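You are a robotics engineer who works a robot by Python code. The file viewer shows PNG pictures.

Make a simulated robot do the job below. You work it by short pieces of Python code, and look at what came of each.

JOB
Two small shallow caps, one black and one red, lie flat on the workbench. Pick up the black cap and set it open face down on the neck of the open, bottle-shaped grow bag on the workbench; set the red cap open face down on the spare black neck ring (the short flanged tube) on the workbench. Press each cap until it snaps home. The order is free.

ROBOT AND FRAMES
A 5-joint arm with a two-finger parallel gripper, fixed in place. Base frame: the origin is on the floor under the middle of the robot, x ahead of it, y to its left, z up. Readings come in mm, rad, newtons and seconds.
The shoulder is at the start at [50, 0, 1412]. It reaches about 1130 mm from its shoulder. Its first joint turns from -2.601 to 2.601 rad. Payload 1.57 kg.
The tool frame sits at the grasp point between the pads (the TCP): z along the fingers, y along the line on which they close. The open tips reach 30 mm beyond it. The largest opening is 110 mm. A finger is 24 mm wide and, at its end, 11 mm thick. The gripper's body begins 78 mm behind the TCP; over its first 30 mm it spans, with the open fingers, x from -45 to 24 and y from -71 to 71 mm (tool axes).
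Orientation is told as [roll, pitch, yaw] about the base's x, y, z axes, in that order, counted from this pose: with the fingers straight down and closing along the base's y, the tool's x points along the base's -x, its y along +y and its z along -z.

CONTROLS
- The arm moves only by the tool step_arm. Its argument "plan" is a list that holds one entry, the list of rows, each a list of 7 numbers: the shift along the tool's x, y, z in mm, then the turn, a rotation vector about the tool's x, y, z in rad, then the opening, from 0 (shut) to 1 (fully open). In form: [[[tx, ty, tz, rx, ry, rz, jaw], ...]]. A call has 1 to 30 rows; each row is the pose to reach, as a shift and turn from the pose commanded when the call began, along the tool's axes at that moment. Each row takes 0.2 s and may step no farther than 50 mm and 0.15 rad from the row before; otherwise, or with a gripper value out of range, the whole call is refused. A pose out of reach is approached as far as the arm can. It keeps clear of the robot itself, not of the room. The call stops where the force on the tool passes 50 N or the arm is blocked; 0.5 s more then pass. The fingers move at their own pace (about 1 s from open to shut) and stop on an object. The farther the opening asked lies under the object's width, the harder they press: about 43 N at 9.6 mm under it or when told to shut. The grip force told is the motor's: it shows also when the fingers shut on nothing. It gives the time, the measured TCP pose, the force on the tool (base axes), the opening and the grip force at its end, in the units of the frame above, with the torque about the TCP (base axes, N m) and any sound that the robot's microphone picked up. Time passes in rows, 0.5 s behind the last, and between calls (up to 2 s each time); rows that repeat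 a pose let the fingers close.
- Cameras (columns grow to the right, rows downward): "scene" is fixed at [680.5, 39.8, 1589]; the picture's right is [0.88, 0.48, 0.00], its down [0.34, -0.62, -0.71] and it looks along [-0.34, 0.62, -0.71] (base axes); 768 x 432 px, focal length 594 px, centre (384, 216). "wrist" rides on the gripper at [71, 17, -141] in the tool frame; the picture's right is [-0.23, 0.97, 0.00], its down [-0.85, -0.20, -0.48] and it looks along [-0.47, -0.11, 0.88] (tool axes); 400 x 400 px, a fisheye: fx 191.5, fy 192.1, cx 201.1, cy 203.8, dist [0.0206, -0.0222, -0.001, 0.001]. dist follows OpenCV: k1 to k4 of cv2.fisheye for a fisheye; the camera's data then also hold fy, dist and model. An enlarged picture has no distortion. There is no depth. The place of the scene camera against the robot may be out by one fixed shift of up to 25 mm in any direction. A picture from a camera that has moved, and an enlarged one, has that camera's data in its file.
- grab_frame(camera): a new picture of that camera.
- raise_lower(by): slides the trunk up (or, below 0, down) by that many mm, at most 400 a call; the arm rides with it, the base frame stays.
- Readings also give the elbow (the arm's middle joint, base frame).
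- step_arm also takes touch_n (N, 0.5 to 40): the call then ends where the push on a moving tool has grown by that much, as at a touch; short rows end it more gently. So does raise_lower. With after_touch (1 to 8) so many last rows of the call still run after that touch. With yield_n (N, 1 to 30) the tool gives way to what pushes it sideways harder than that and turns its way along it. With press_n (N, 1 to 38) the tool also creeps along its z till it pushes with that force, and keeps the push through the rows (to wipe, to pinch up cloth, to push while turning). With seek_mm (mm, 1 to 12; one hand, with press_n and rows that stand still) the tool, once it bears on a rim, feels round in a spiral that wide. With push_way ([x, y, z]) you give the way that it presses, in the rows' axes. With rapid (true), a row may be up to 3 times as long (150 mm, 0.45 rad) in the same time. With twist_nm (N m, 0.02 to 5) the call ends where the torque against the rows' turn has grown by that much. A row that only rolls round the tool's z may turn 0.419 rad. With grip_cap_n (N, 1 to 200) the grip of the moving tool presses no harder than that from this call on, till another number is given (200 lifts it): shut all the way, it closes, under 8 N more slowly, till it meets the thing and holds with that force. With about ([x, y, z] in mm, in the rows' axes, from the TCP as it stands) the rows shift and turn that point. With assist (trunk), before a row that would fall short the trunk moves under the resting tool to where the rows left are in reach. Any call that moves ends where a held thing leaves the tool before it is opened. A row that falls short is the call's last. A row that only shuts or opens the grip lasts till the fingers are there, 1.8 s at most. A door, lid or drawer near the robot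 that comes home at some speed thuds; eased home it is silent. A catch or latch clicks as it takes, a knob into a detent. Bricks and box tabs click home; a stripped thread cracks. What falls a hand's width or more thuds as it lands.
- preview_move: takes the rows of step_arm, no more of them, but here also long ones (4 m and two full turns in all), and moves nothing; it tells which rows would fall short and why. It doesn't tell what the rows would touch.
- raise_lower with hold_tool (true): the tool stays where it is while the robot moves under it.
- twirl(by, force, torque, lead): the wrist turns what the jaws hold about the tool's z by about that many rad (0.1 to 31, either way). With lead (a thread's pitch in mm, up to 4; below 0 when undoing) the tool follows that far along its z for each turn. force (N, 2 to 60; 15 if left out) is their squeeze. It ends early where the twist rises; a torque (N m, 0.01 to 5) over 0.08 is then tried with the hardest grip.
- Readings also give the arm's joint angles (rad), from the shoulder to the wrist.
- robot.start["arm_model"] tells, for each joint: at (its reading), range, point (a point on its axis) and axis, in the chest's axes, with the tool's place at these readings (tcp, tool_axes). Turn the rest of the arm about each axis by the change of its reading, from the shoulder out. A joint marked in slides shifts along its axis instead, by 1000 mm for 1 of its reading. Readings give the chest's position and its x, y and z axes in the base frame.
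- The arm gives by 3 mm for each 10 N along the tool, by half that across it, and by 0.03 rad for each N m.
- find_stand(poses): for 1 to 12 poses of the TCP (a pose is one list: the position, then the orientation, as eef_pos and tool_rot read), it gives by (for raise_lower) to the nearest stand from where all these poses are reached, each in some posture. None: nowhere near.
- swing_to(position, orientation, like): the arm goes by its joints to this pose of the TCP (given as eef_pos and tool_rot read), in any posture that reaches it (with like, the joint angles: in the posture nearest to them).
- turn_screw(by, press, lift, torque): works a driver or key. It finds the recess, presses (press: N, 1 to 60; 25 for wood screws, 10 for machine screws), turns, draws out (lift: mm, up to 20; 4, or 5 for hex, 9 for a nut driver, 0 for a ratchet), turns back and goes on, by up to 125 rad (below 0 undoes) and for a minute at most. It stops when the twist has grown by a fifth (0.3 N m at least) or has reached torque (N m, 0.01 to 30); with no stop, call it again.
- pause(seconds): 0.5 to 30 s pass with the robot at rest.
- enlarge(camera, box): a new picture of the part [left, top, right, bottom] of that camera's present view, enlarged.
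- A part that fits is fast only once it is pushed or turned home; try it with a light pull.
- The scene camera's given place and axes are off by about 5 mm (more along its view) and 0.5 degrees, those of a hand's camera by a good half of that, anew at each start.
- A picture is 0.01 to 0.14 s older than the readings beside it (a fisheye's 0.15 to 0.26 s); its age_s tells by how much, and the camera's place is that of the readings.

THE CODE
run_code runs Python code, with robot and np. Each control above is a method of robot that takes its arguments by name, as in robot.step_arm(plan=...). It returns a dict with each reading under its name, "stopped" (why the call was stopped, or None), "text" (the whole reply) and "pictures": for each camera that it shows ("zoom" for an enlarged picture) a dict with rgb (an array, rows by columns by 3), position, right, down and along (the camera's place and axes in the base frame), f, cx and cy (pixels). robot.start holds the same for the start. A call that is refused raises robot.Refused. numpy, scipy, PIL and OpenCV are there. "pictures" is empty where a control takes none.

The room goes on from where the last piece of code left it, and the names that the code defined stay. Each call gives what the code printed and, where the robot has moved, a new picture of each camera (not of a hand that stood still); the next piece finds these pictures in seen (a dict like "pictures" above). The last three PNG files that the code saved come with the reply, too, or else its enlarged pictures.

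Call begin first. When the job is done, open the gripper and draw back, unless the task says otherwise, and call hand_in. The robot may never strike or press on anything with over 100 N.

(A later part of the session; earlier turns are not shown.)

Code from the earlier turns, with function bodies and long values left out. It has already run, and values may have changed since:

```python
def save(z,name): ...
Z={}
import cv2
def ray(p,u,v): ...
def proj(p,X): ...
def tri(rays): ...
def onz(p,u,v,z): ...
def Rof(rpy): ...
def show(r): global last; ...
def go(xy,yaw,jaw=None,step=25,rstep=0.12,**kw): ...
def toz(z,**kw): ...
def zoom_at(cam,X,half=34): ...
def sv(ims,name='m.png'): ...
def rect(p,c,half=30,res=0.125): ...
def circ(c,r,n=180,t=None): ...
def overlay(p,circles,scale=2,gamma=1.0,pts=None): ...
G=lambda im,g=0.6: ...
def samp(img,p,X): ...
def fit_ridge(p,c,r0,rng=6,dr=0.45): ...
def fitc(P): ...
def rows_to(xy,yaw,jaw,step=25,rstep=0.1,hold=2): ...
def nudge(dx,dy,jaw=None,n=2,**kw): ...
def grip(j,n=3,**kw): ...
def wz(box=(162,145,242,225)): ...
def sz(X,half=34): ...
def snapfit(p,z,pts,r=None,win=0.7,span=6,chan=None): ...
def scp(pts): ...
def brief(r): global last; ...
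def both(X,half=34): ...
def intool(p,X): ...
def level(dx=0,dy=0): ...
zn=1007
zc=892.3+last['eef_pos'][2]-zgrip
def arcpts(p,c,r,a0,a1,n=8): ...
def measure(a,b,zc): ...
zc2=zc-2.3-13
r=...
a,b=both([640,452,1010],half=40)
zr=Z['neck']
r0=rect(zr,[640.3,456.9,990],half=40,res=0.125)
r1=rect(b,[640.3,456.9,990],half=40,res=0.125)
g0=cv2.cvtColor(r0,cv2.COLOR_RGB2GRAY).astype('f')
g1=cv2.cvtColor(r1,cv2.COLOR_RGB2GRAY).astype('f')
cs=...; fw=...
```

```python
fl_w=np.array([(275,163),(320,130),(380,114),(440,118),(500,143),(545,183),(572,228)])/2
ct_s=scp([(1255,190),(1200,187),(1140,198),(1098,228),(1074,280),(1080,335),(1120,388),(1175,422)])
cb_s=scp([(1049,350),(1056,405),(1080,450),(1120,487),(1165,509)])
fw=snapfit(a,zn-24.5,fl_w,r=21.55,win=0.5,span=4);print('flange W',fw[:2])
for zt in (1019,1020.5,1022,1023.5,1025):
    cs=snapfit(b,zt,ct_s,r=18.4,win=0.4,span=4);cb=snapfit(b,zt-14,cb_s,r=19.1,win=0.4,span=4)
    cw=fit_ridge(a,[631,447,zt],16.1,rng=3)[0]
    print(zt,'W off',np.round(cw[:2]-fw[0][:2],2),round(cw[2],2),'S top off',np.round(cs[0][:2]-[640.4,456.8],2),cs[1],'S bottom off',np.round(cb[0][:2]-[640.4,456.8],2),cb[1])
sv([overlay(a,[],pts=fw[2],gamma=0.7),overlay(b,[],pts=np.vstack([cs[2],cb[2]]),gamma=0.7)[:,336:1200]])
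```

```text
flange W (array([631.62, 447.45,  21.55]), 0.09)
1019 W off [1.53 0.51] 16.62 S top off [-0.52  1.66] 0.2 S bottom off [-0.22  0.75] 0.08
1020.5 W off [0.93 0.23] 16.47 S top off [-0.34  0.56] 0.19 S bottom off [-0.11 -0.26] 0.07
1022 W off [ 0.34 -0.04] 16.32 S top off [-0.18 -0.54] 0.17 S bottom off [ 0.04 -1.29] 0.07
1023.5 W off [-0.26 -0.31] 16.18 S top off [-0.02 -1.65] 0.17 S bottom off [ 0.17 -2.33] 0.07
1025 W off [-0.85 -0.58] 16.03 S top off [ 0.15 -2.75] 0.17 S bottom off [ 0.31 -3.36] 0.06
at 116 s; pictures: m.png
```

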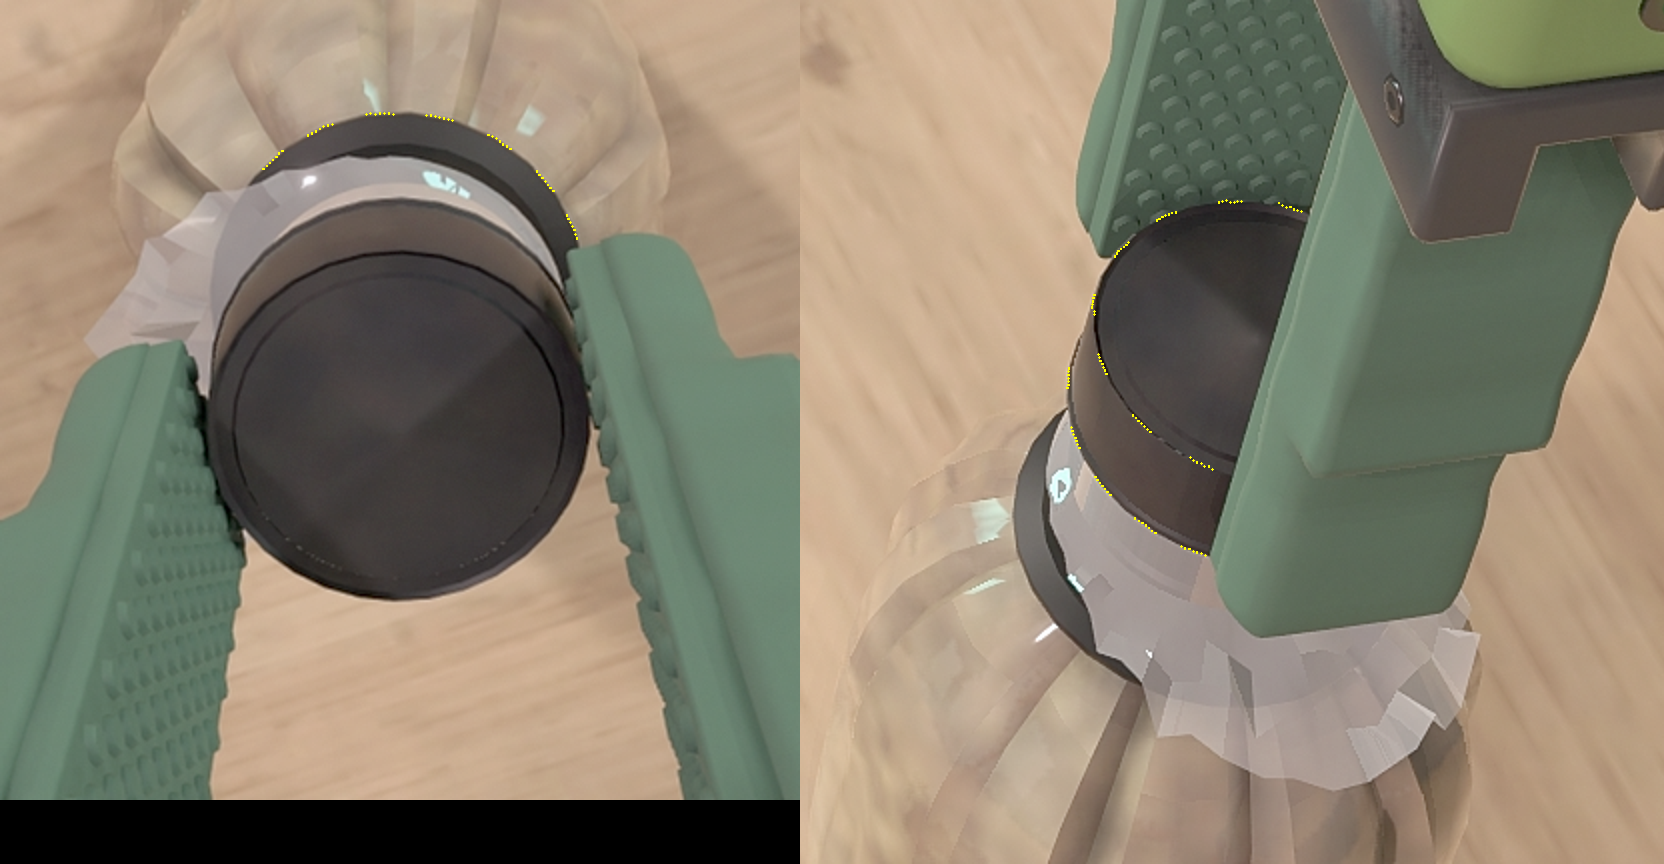

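```python
for i in range(10):
    r=brief(robot.raise_lower(by=-1.5,touch_n=5))
    if r['ft_force'][2]>3.5 or 'snap' in r['text']: break
a,b=both([640,452,1010],half=40)
```

```text
[631.2, 446.2, 1046.7] [-0.001, 0.004, 0.651] F [-0.6, 0.6, -0.7] T [-0.01, -0.01, 0.01] w 36.8 chest 1283.9 []
[630.5, 447.6, 1044.6] [-0.001, 0.004, 0.651] F [-0.4, -0.4, 0.3] T [0.01, 0.07, 0.01] w 36.8 chest 1282.6 []
[631.8, 446.8, 1042.4] [-0.001, 0.004, 0.651] F [-1.2, 0.1, -0.4] T [0.02, 0.01, 0.01] w 36.8 chest 1282.1 []
[631.4, 446.9, 1042.1] [-0.001, 0.004, 0.651] F [0.1, 0.7, -0.6] T [-0.03, 0.03, 0.0] w 36.8 chest 1279.1 []
[631.0, 446.6, 1040.0] [-0.001, 0.004, 0.651] F [-2.1, -1.4, 1.2] T [-0.07, 0.03, -0.01] w 36.8 chest 1277.2 []
[631.5, 446.7, 1038.9] [-0.001, 0.004, 0.651] F [-0.9, -0.2, -0.2] T [-0.04, 0.0, -0.01] w 36.8 chest 1276.6 []
[631.1, 446.2, 1037.1] [0.001, 0.004, 0.651] F [-1.0, 0.5, 0.3] T [0.04, 0.03, -0.01] w 36.8 chest 1274.1 []
[630.6, 446.2, 1036.6] [0.001, 0.002, 0.651] F [0.0, 1.6, 8.8] T [0.03, 0.01, -0.01] w 36.8 chest 1274.4 ['heard: snap', 'stopped: the force on the tool changed by as much as was asked; the commanded pose is now the measured one']
at 122 s; pictures: scene, wrist, m.png
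```

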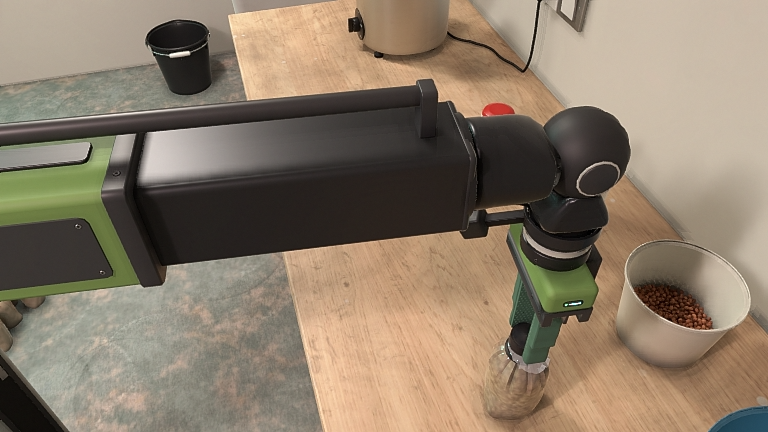

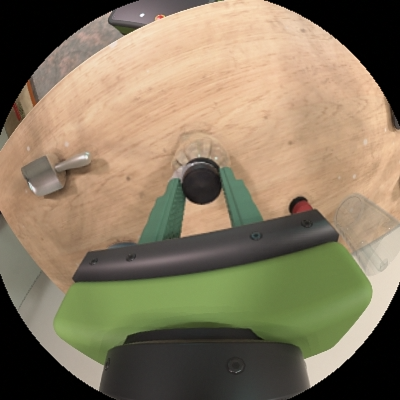

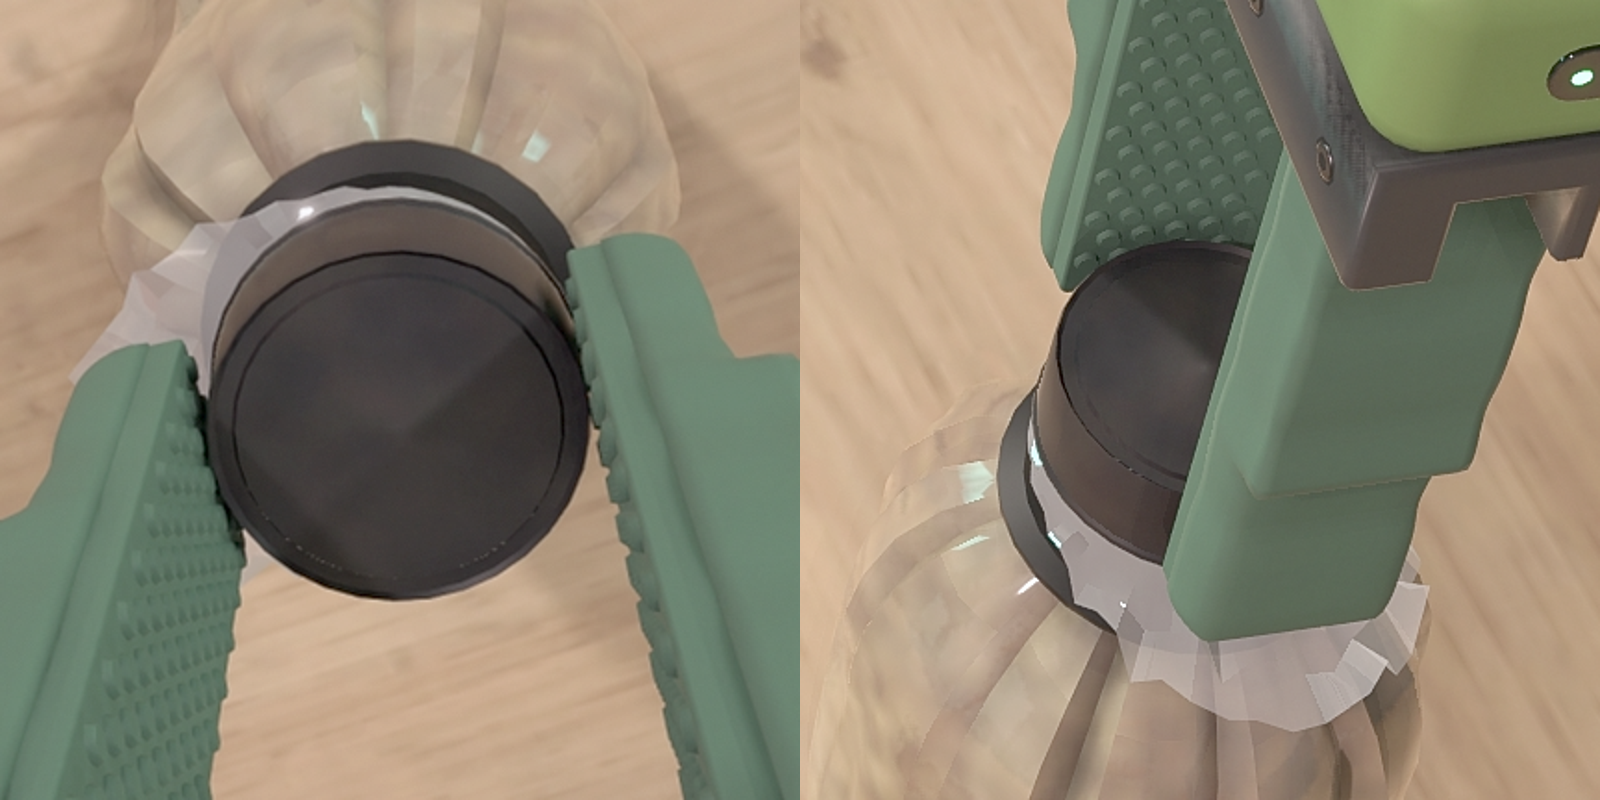

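```python
r=brief(robot.raise_lower(by=-1.2,touch_n=8))
r=brief(robot.pause(seconds=0.6))
for i in range(8):
    r=brief(robot.raise_lower(by=1.0))
    r=brief(robot.pause(seconds=0.8))
    mf=float(r['text'].split('mean force: [')[1].split(']')[0].split(',')[2])
    if mf<-0.8: break
a,b=both([640,452,1010],half=40)
```

```text
[630.2, 446.8, 1037.5] [0.0, 0.0, 0.651] F [2.1, 1.8, 15.5] T [0.07, -0.04, 0.01] w 36.8 chest 1274.1 []
[630.1, 446.8, 1037.5] [-0.002, -0.002, 0.651] F [4.2, 2.5, 21.6] T [0.06, -0.04, 0.03] w 36.8 chest 1273.2 ['mean force: [2.54, 1.62, 19.31]']
[630.1, 446.8, 1037.5] [-0.002, -0.002, 0.651] F [3.0, 2.7, 22.3] T [0.04, -0.07, -0.01] w 36.8 chest 1273.1 []
[630.1, 446.8, 1037.5] [-0.002, -0.002, 0.651] F [1.5, 1.3, 22.0] T [0.01, 0.02, 0.01] w 36.8 chest 1273.1 ['mean force: [2.57, 1.68, 21.78]']
[630.3, 446.9, 1037.5] [-0.001, 0.004, 0.65] F [-1.3, -0.8, 6.8] T [-0.01, 0.06, -0.02] w 36.8 chest 1274.9 []
[630.3, 446.9, 1037.8] [-0.001, 0.004, 0.65] F [-0.2, 0.1, 4.1] T [0.04, 0.04, -0.03] w 36.8 chest 1275.2 ['mean force: [-0.85, -0.91, 5.28]']
[631.4, 447.3, 1037.5] [-0.002, 0.004, 0.65] F [-0.2, -0.7, -1.5] T [-0.02, -0.01, 0.02] w 36.8 chest 1274.8 []
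[631.7, 447.6, 1037.4] [-0.002, 0.004, 0.65] F [-1.2, 1.0, -2.9] T [-0.03, 0.03, -0.01] w 36.8 chest 1274.9 ['mean force: [-0.32, 0.0, -2.76]']
at 127 s; pictures: scene, wrist, m.png
```

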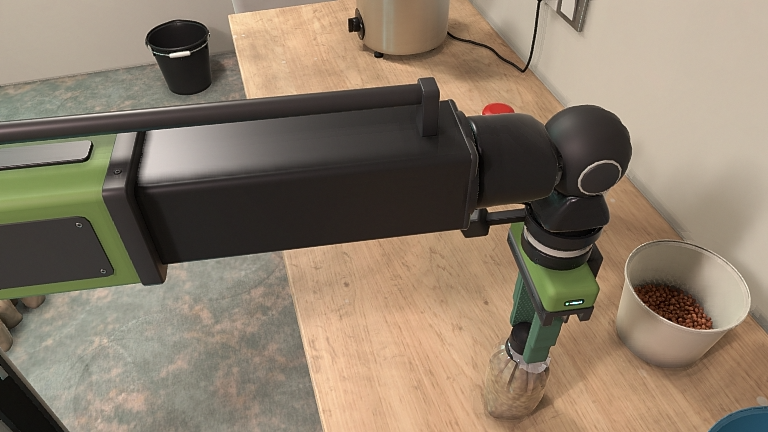

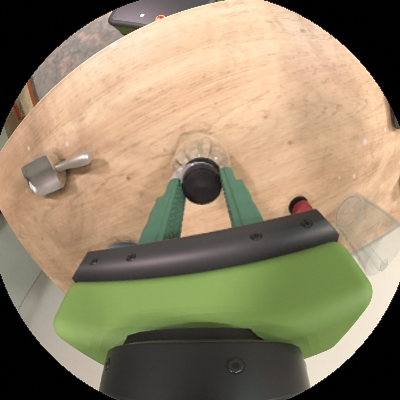

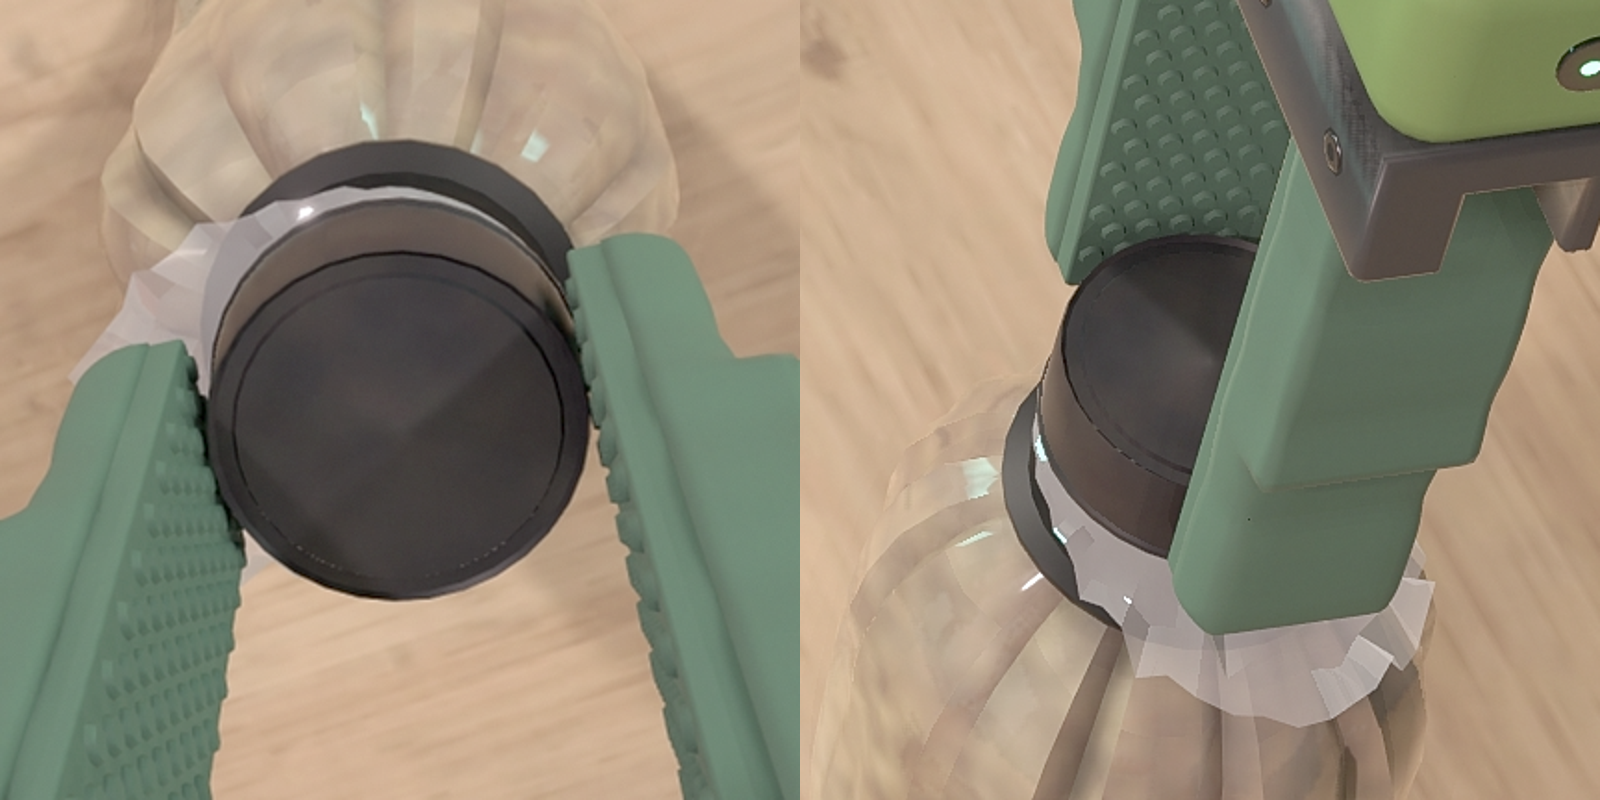

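```python
for i in range(4):
    r=brief(robot.raise_lower(by=-1.0,touch_n=3))
    r=brief(robot.pause(seconds=0.8))
    mf=float(r['text'].split('mean force: [')[1].split(']')[0].split(',')[2])
    if mf>-0.3: break
r=grip(0.6,n=5)
r=toz(1075,touch_n=4)
r=toz(1170)
```

```text
[631.8, 447.6, 1037.4] [-0.002, 0.004, 0.65] F [0.2, 0.7, -2.5] T [-0.01, -0.01, 0.01] w 36.8 chest 1274.9 []
[631.8, 447.7, 1037.4] [-0.002, 0.004, 0.65] F [-0.3, 0.4, -3.3] T [-0.02, 0.01, -0.02] w 36.8 chest 1274.9 ['mean force: [-0.04, 0.04, -2.85]']
[631.4, 446.6, 1035.3] [-0.002, 0.002, 0.65] F [0.1, 0.3, 5.2] T [-0.01, -0.06, -0.01] w 36.8 chest 1274.3 ['stopped: the force on the tool changed by as much as was asked; the commanded pose is now the measured one']
[631.3, 446.6, 1035.3] [-0.002, 0.002, 0.65] F [1.6, 0.1, 7.0] T [0.01, -0.03, 0.05] w 36.8 chest 1274.3 ['mean force: [0.79, 0.21, 6.84]']
{'clock': 131.6, 'eef_pos': [631.2, 446.7, 1034.9], 'tool_rot': [-0.002, 0.002, 0.65], 'ft_force': [0.1, 0.7, -0.1], 'wrist_torque': [0.0, -0.01, -0.02], 'width': 66.1, 'gripper_force': 0.0, 'joint angles': [-0.656, 0.0, 0.0, 0.213, -0.002, -1.573, 0.005], 'stopped': None}
  > mean force: [0.03, 0.16, 0.72]
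  > joints allow a turn about the tool's z of: [2.967, -2.967]
{'clock': 134.6, 'eef_pos': [630.7, 446.3, 1076.3], 'tool_rot': [-0.002, 0.002, 0.65], 'ft_force': [-0.1, 0.1, 1.1], 'wrist_torque': [0.0, 0.0, -0.03], 'width': 66.1, 'gripper_force': 0.1, 'joint angles': [-0.656, 0.0, 0.0, 0.213, -0.002, -1.573, 0.005], 'stopped': None}
{'clock': 136.3, 'eef_pos': [631.8, 446.7, 1170.2], 'tool_rot': [-0.002, 0.002, 0.65], 'ft_force': [0.0, 0.1, 0.7], 'wrist_torque': [0.0, 0.01, 0.0], 'width': 66.1, 'gripper_force': 0.1, 'joint angles': [-0.656, 0.0, 0.0, 0.213, -0.002, -1.573, 0.005], 'stopped': None}
at 136 s; pictures: scene, wrist
```

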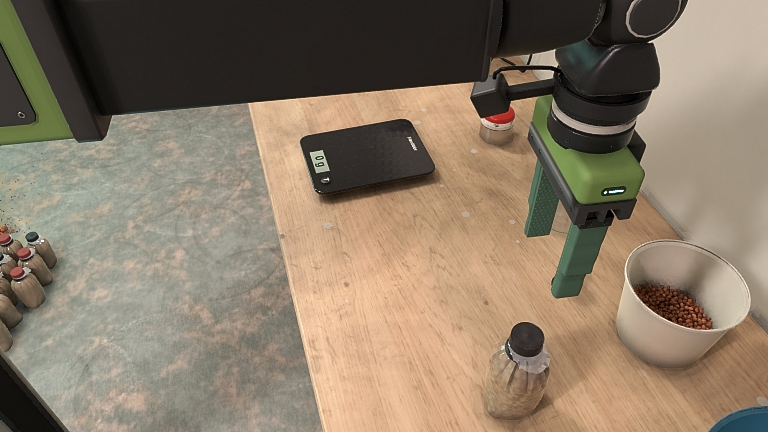

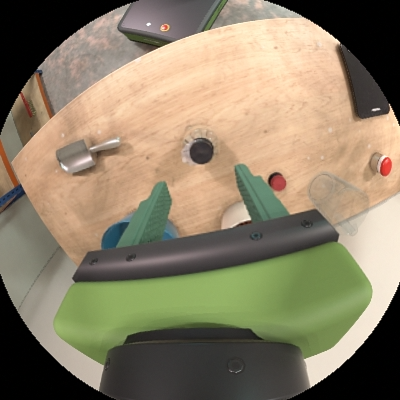

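```python
r=go((330,480),0.65,jaw=1.0)
r=show(robot.pause(seconds=2))
b1=sz([640,456,1000]);b2=sz([651,665,895])
sv([b1,b2])
```

```text
{'clock': 139.4, 'eef_pos': [330.4, 479.3, 1171.6], 'tool_rot': [-0.002, -0.002, 0.649], 'ft_force': [-0.6, 0.9, 0.7], 'wrist_torque': [0.02, -0.03, 0.0], 'width': 109.6, 'gripper_force': 0.1, 'joint angles': [-1.045, 0.0, 0.0, 0.035, -0.003, -1.571, 0.393], 'stopped': None}
  > mean force: [-1.28, -0.01, 0.22]
  > joints allow a turn about the tool's z of: [2.618, -3.316]
{'clock': 141.4, 'eef_pos': [330.6, 479.4, 1171.6], 'tool_rot': [0.0, 0.001, 0.652], 'ft_force': [-0.3, 0.3, 1.3], 'wrist_torque': [0.0, 0.03, -0.02], 'width': 109.6, 'gripper_force': 0.1, 'joint angles': [-1.044, 0.0, 0.0, 0.035, 0.0, -1.573, 0.393], 'stopped': None}
  > mean force: [0.04, 0.06, -0.24]
at 141 s; pictures: scene, wrist, m.png
```

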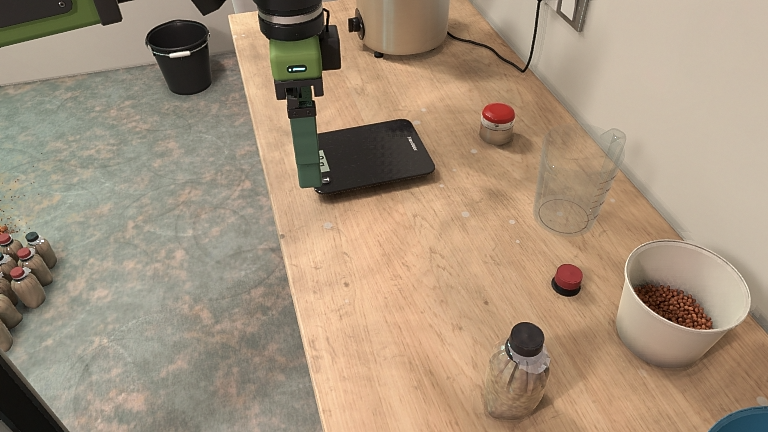

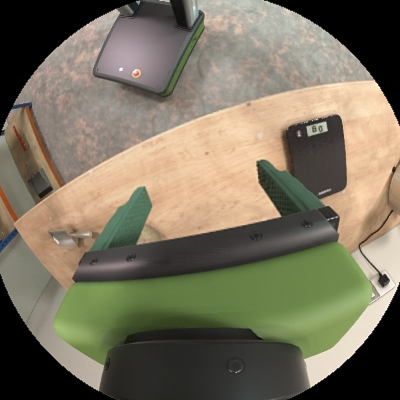

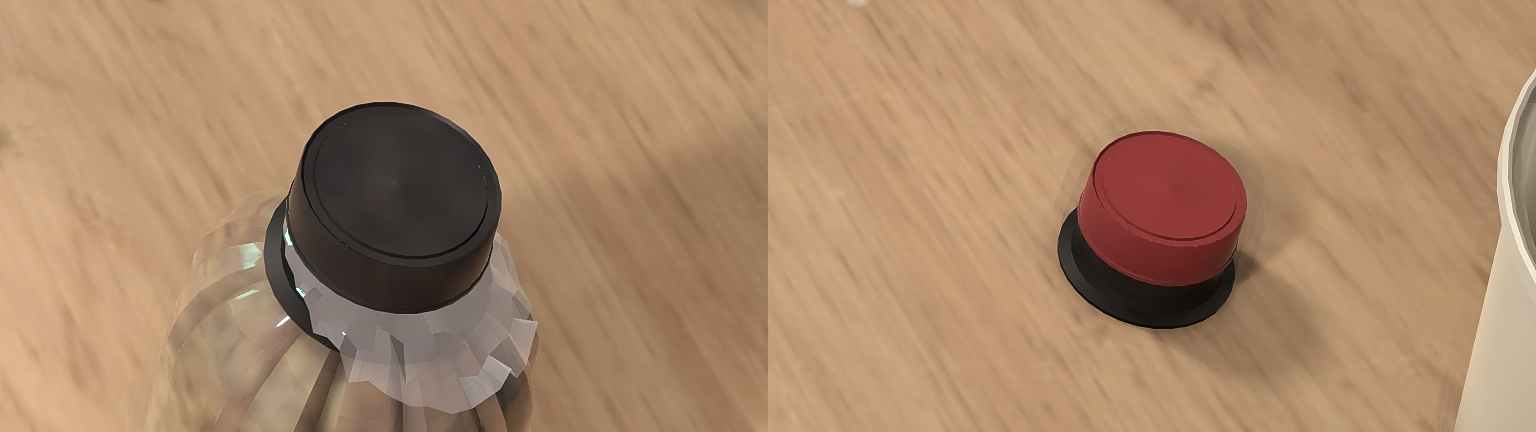

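Request:
hand_in()

```text
Handed in.
```

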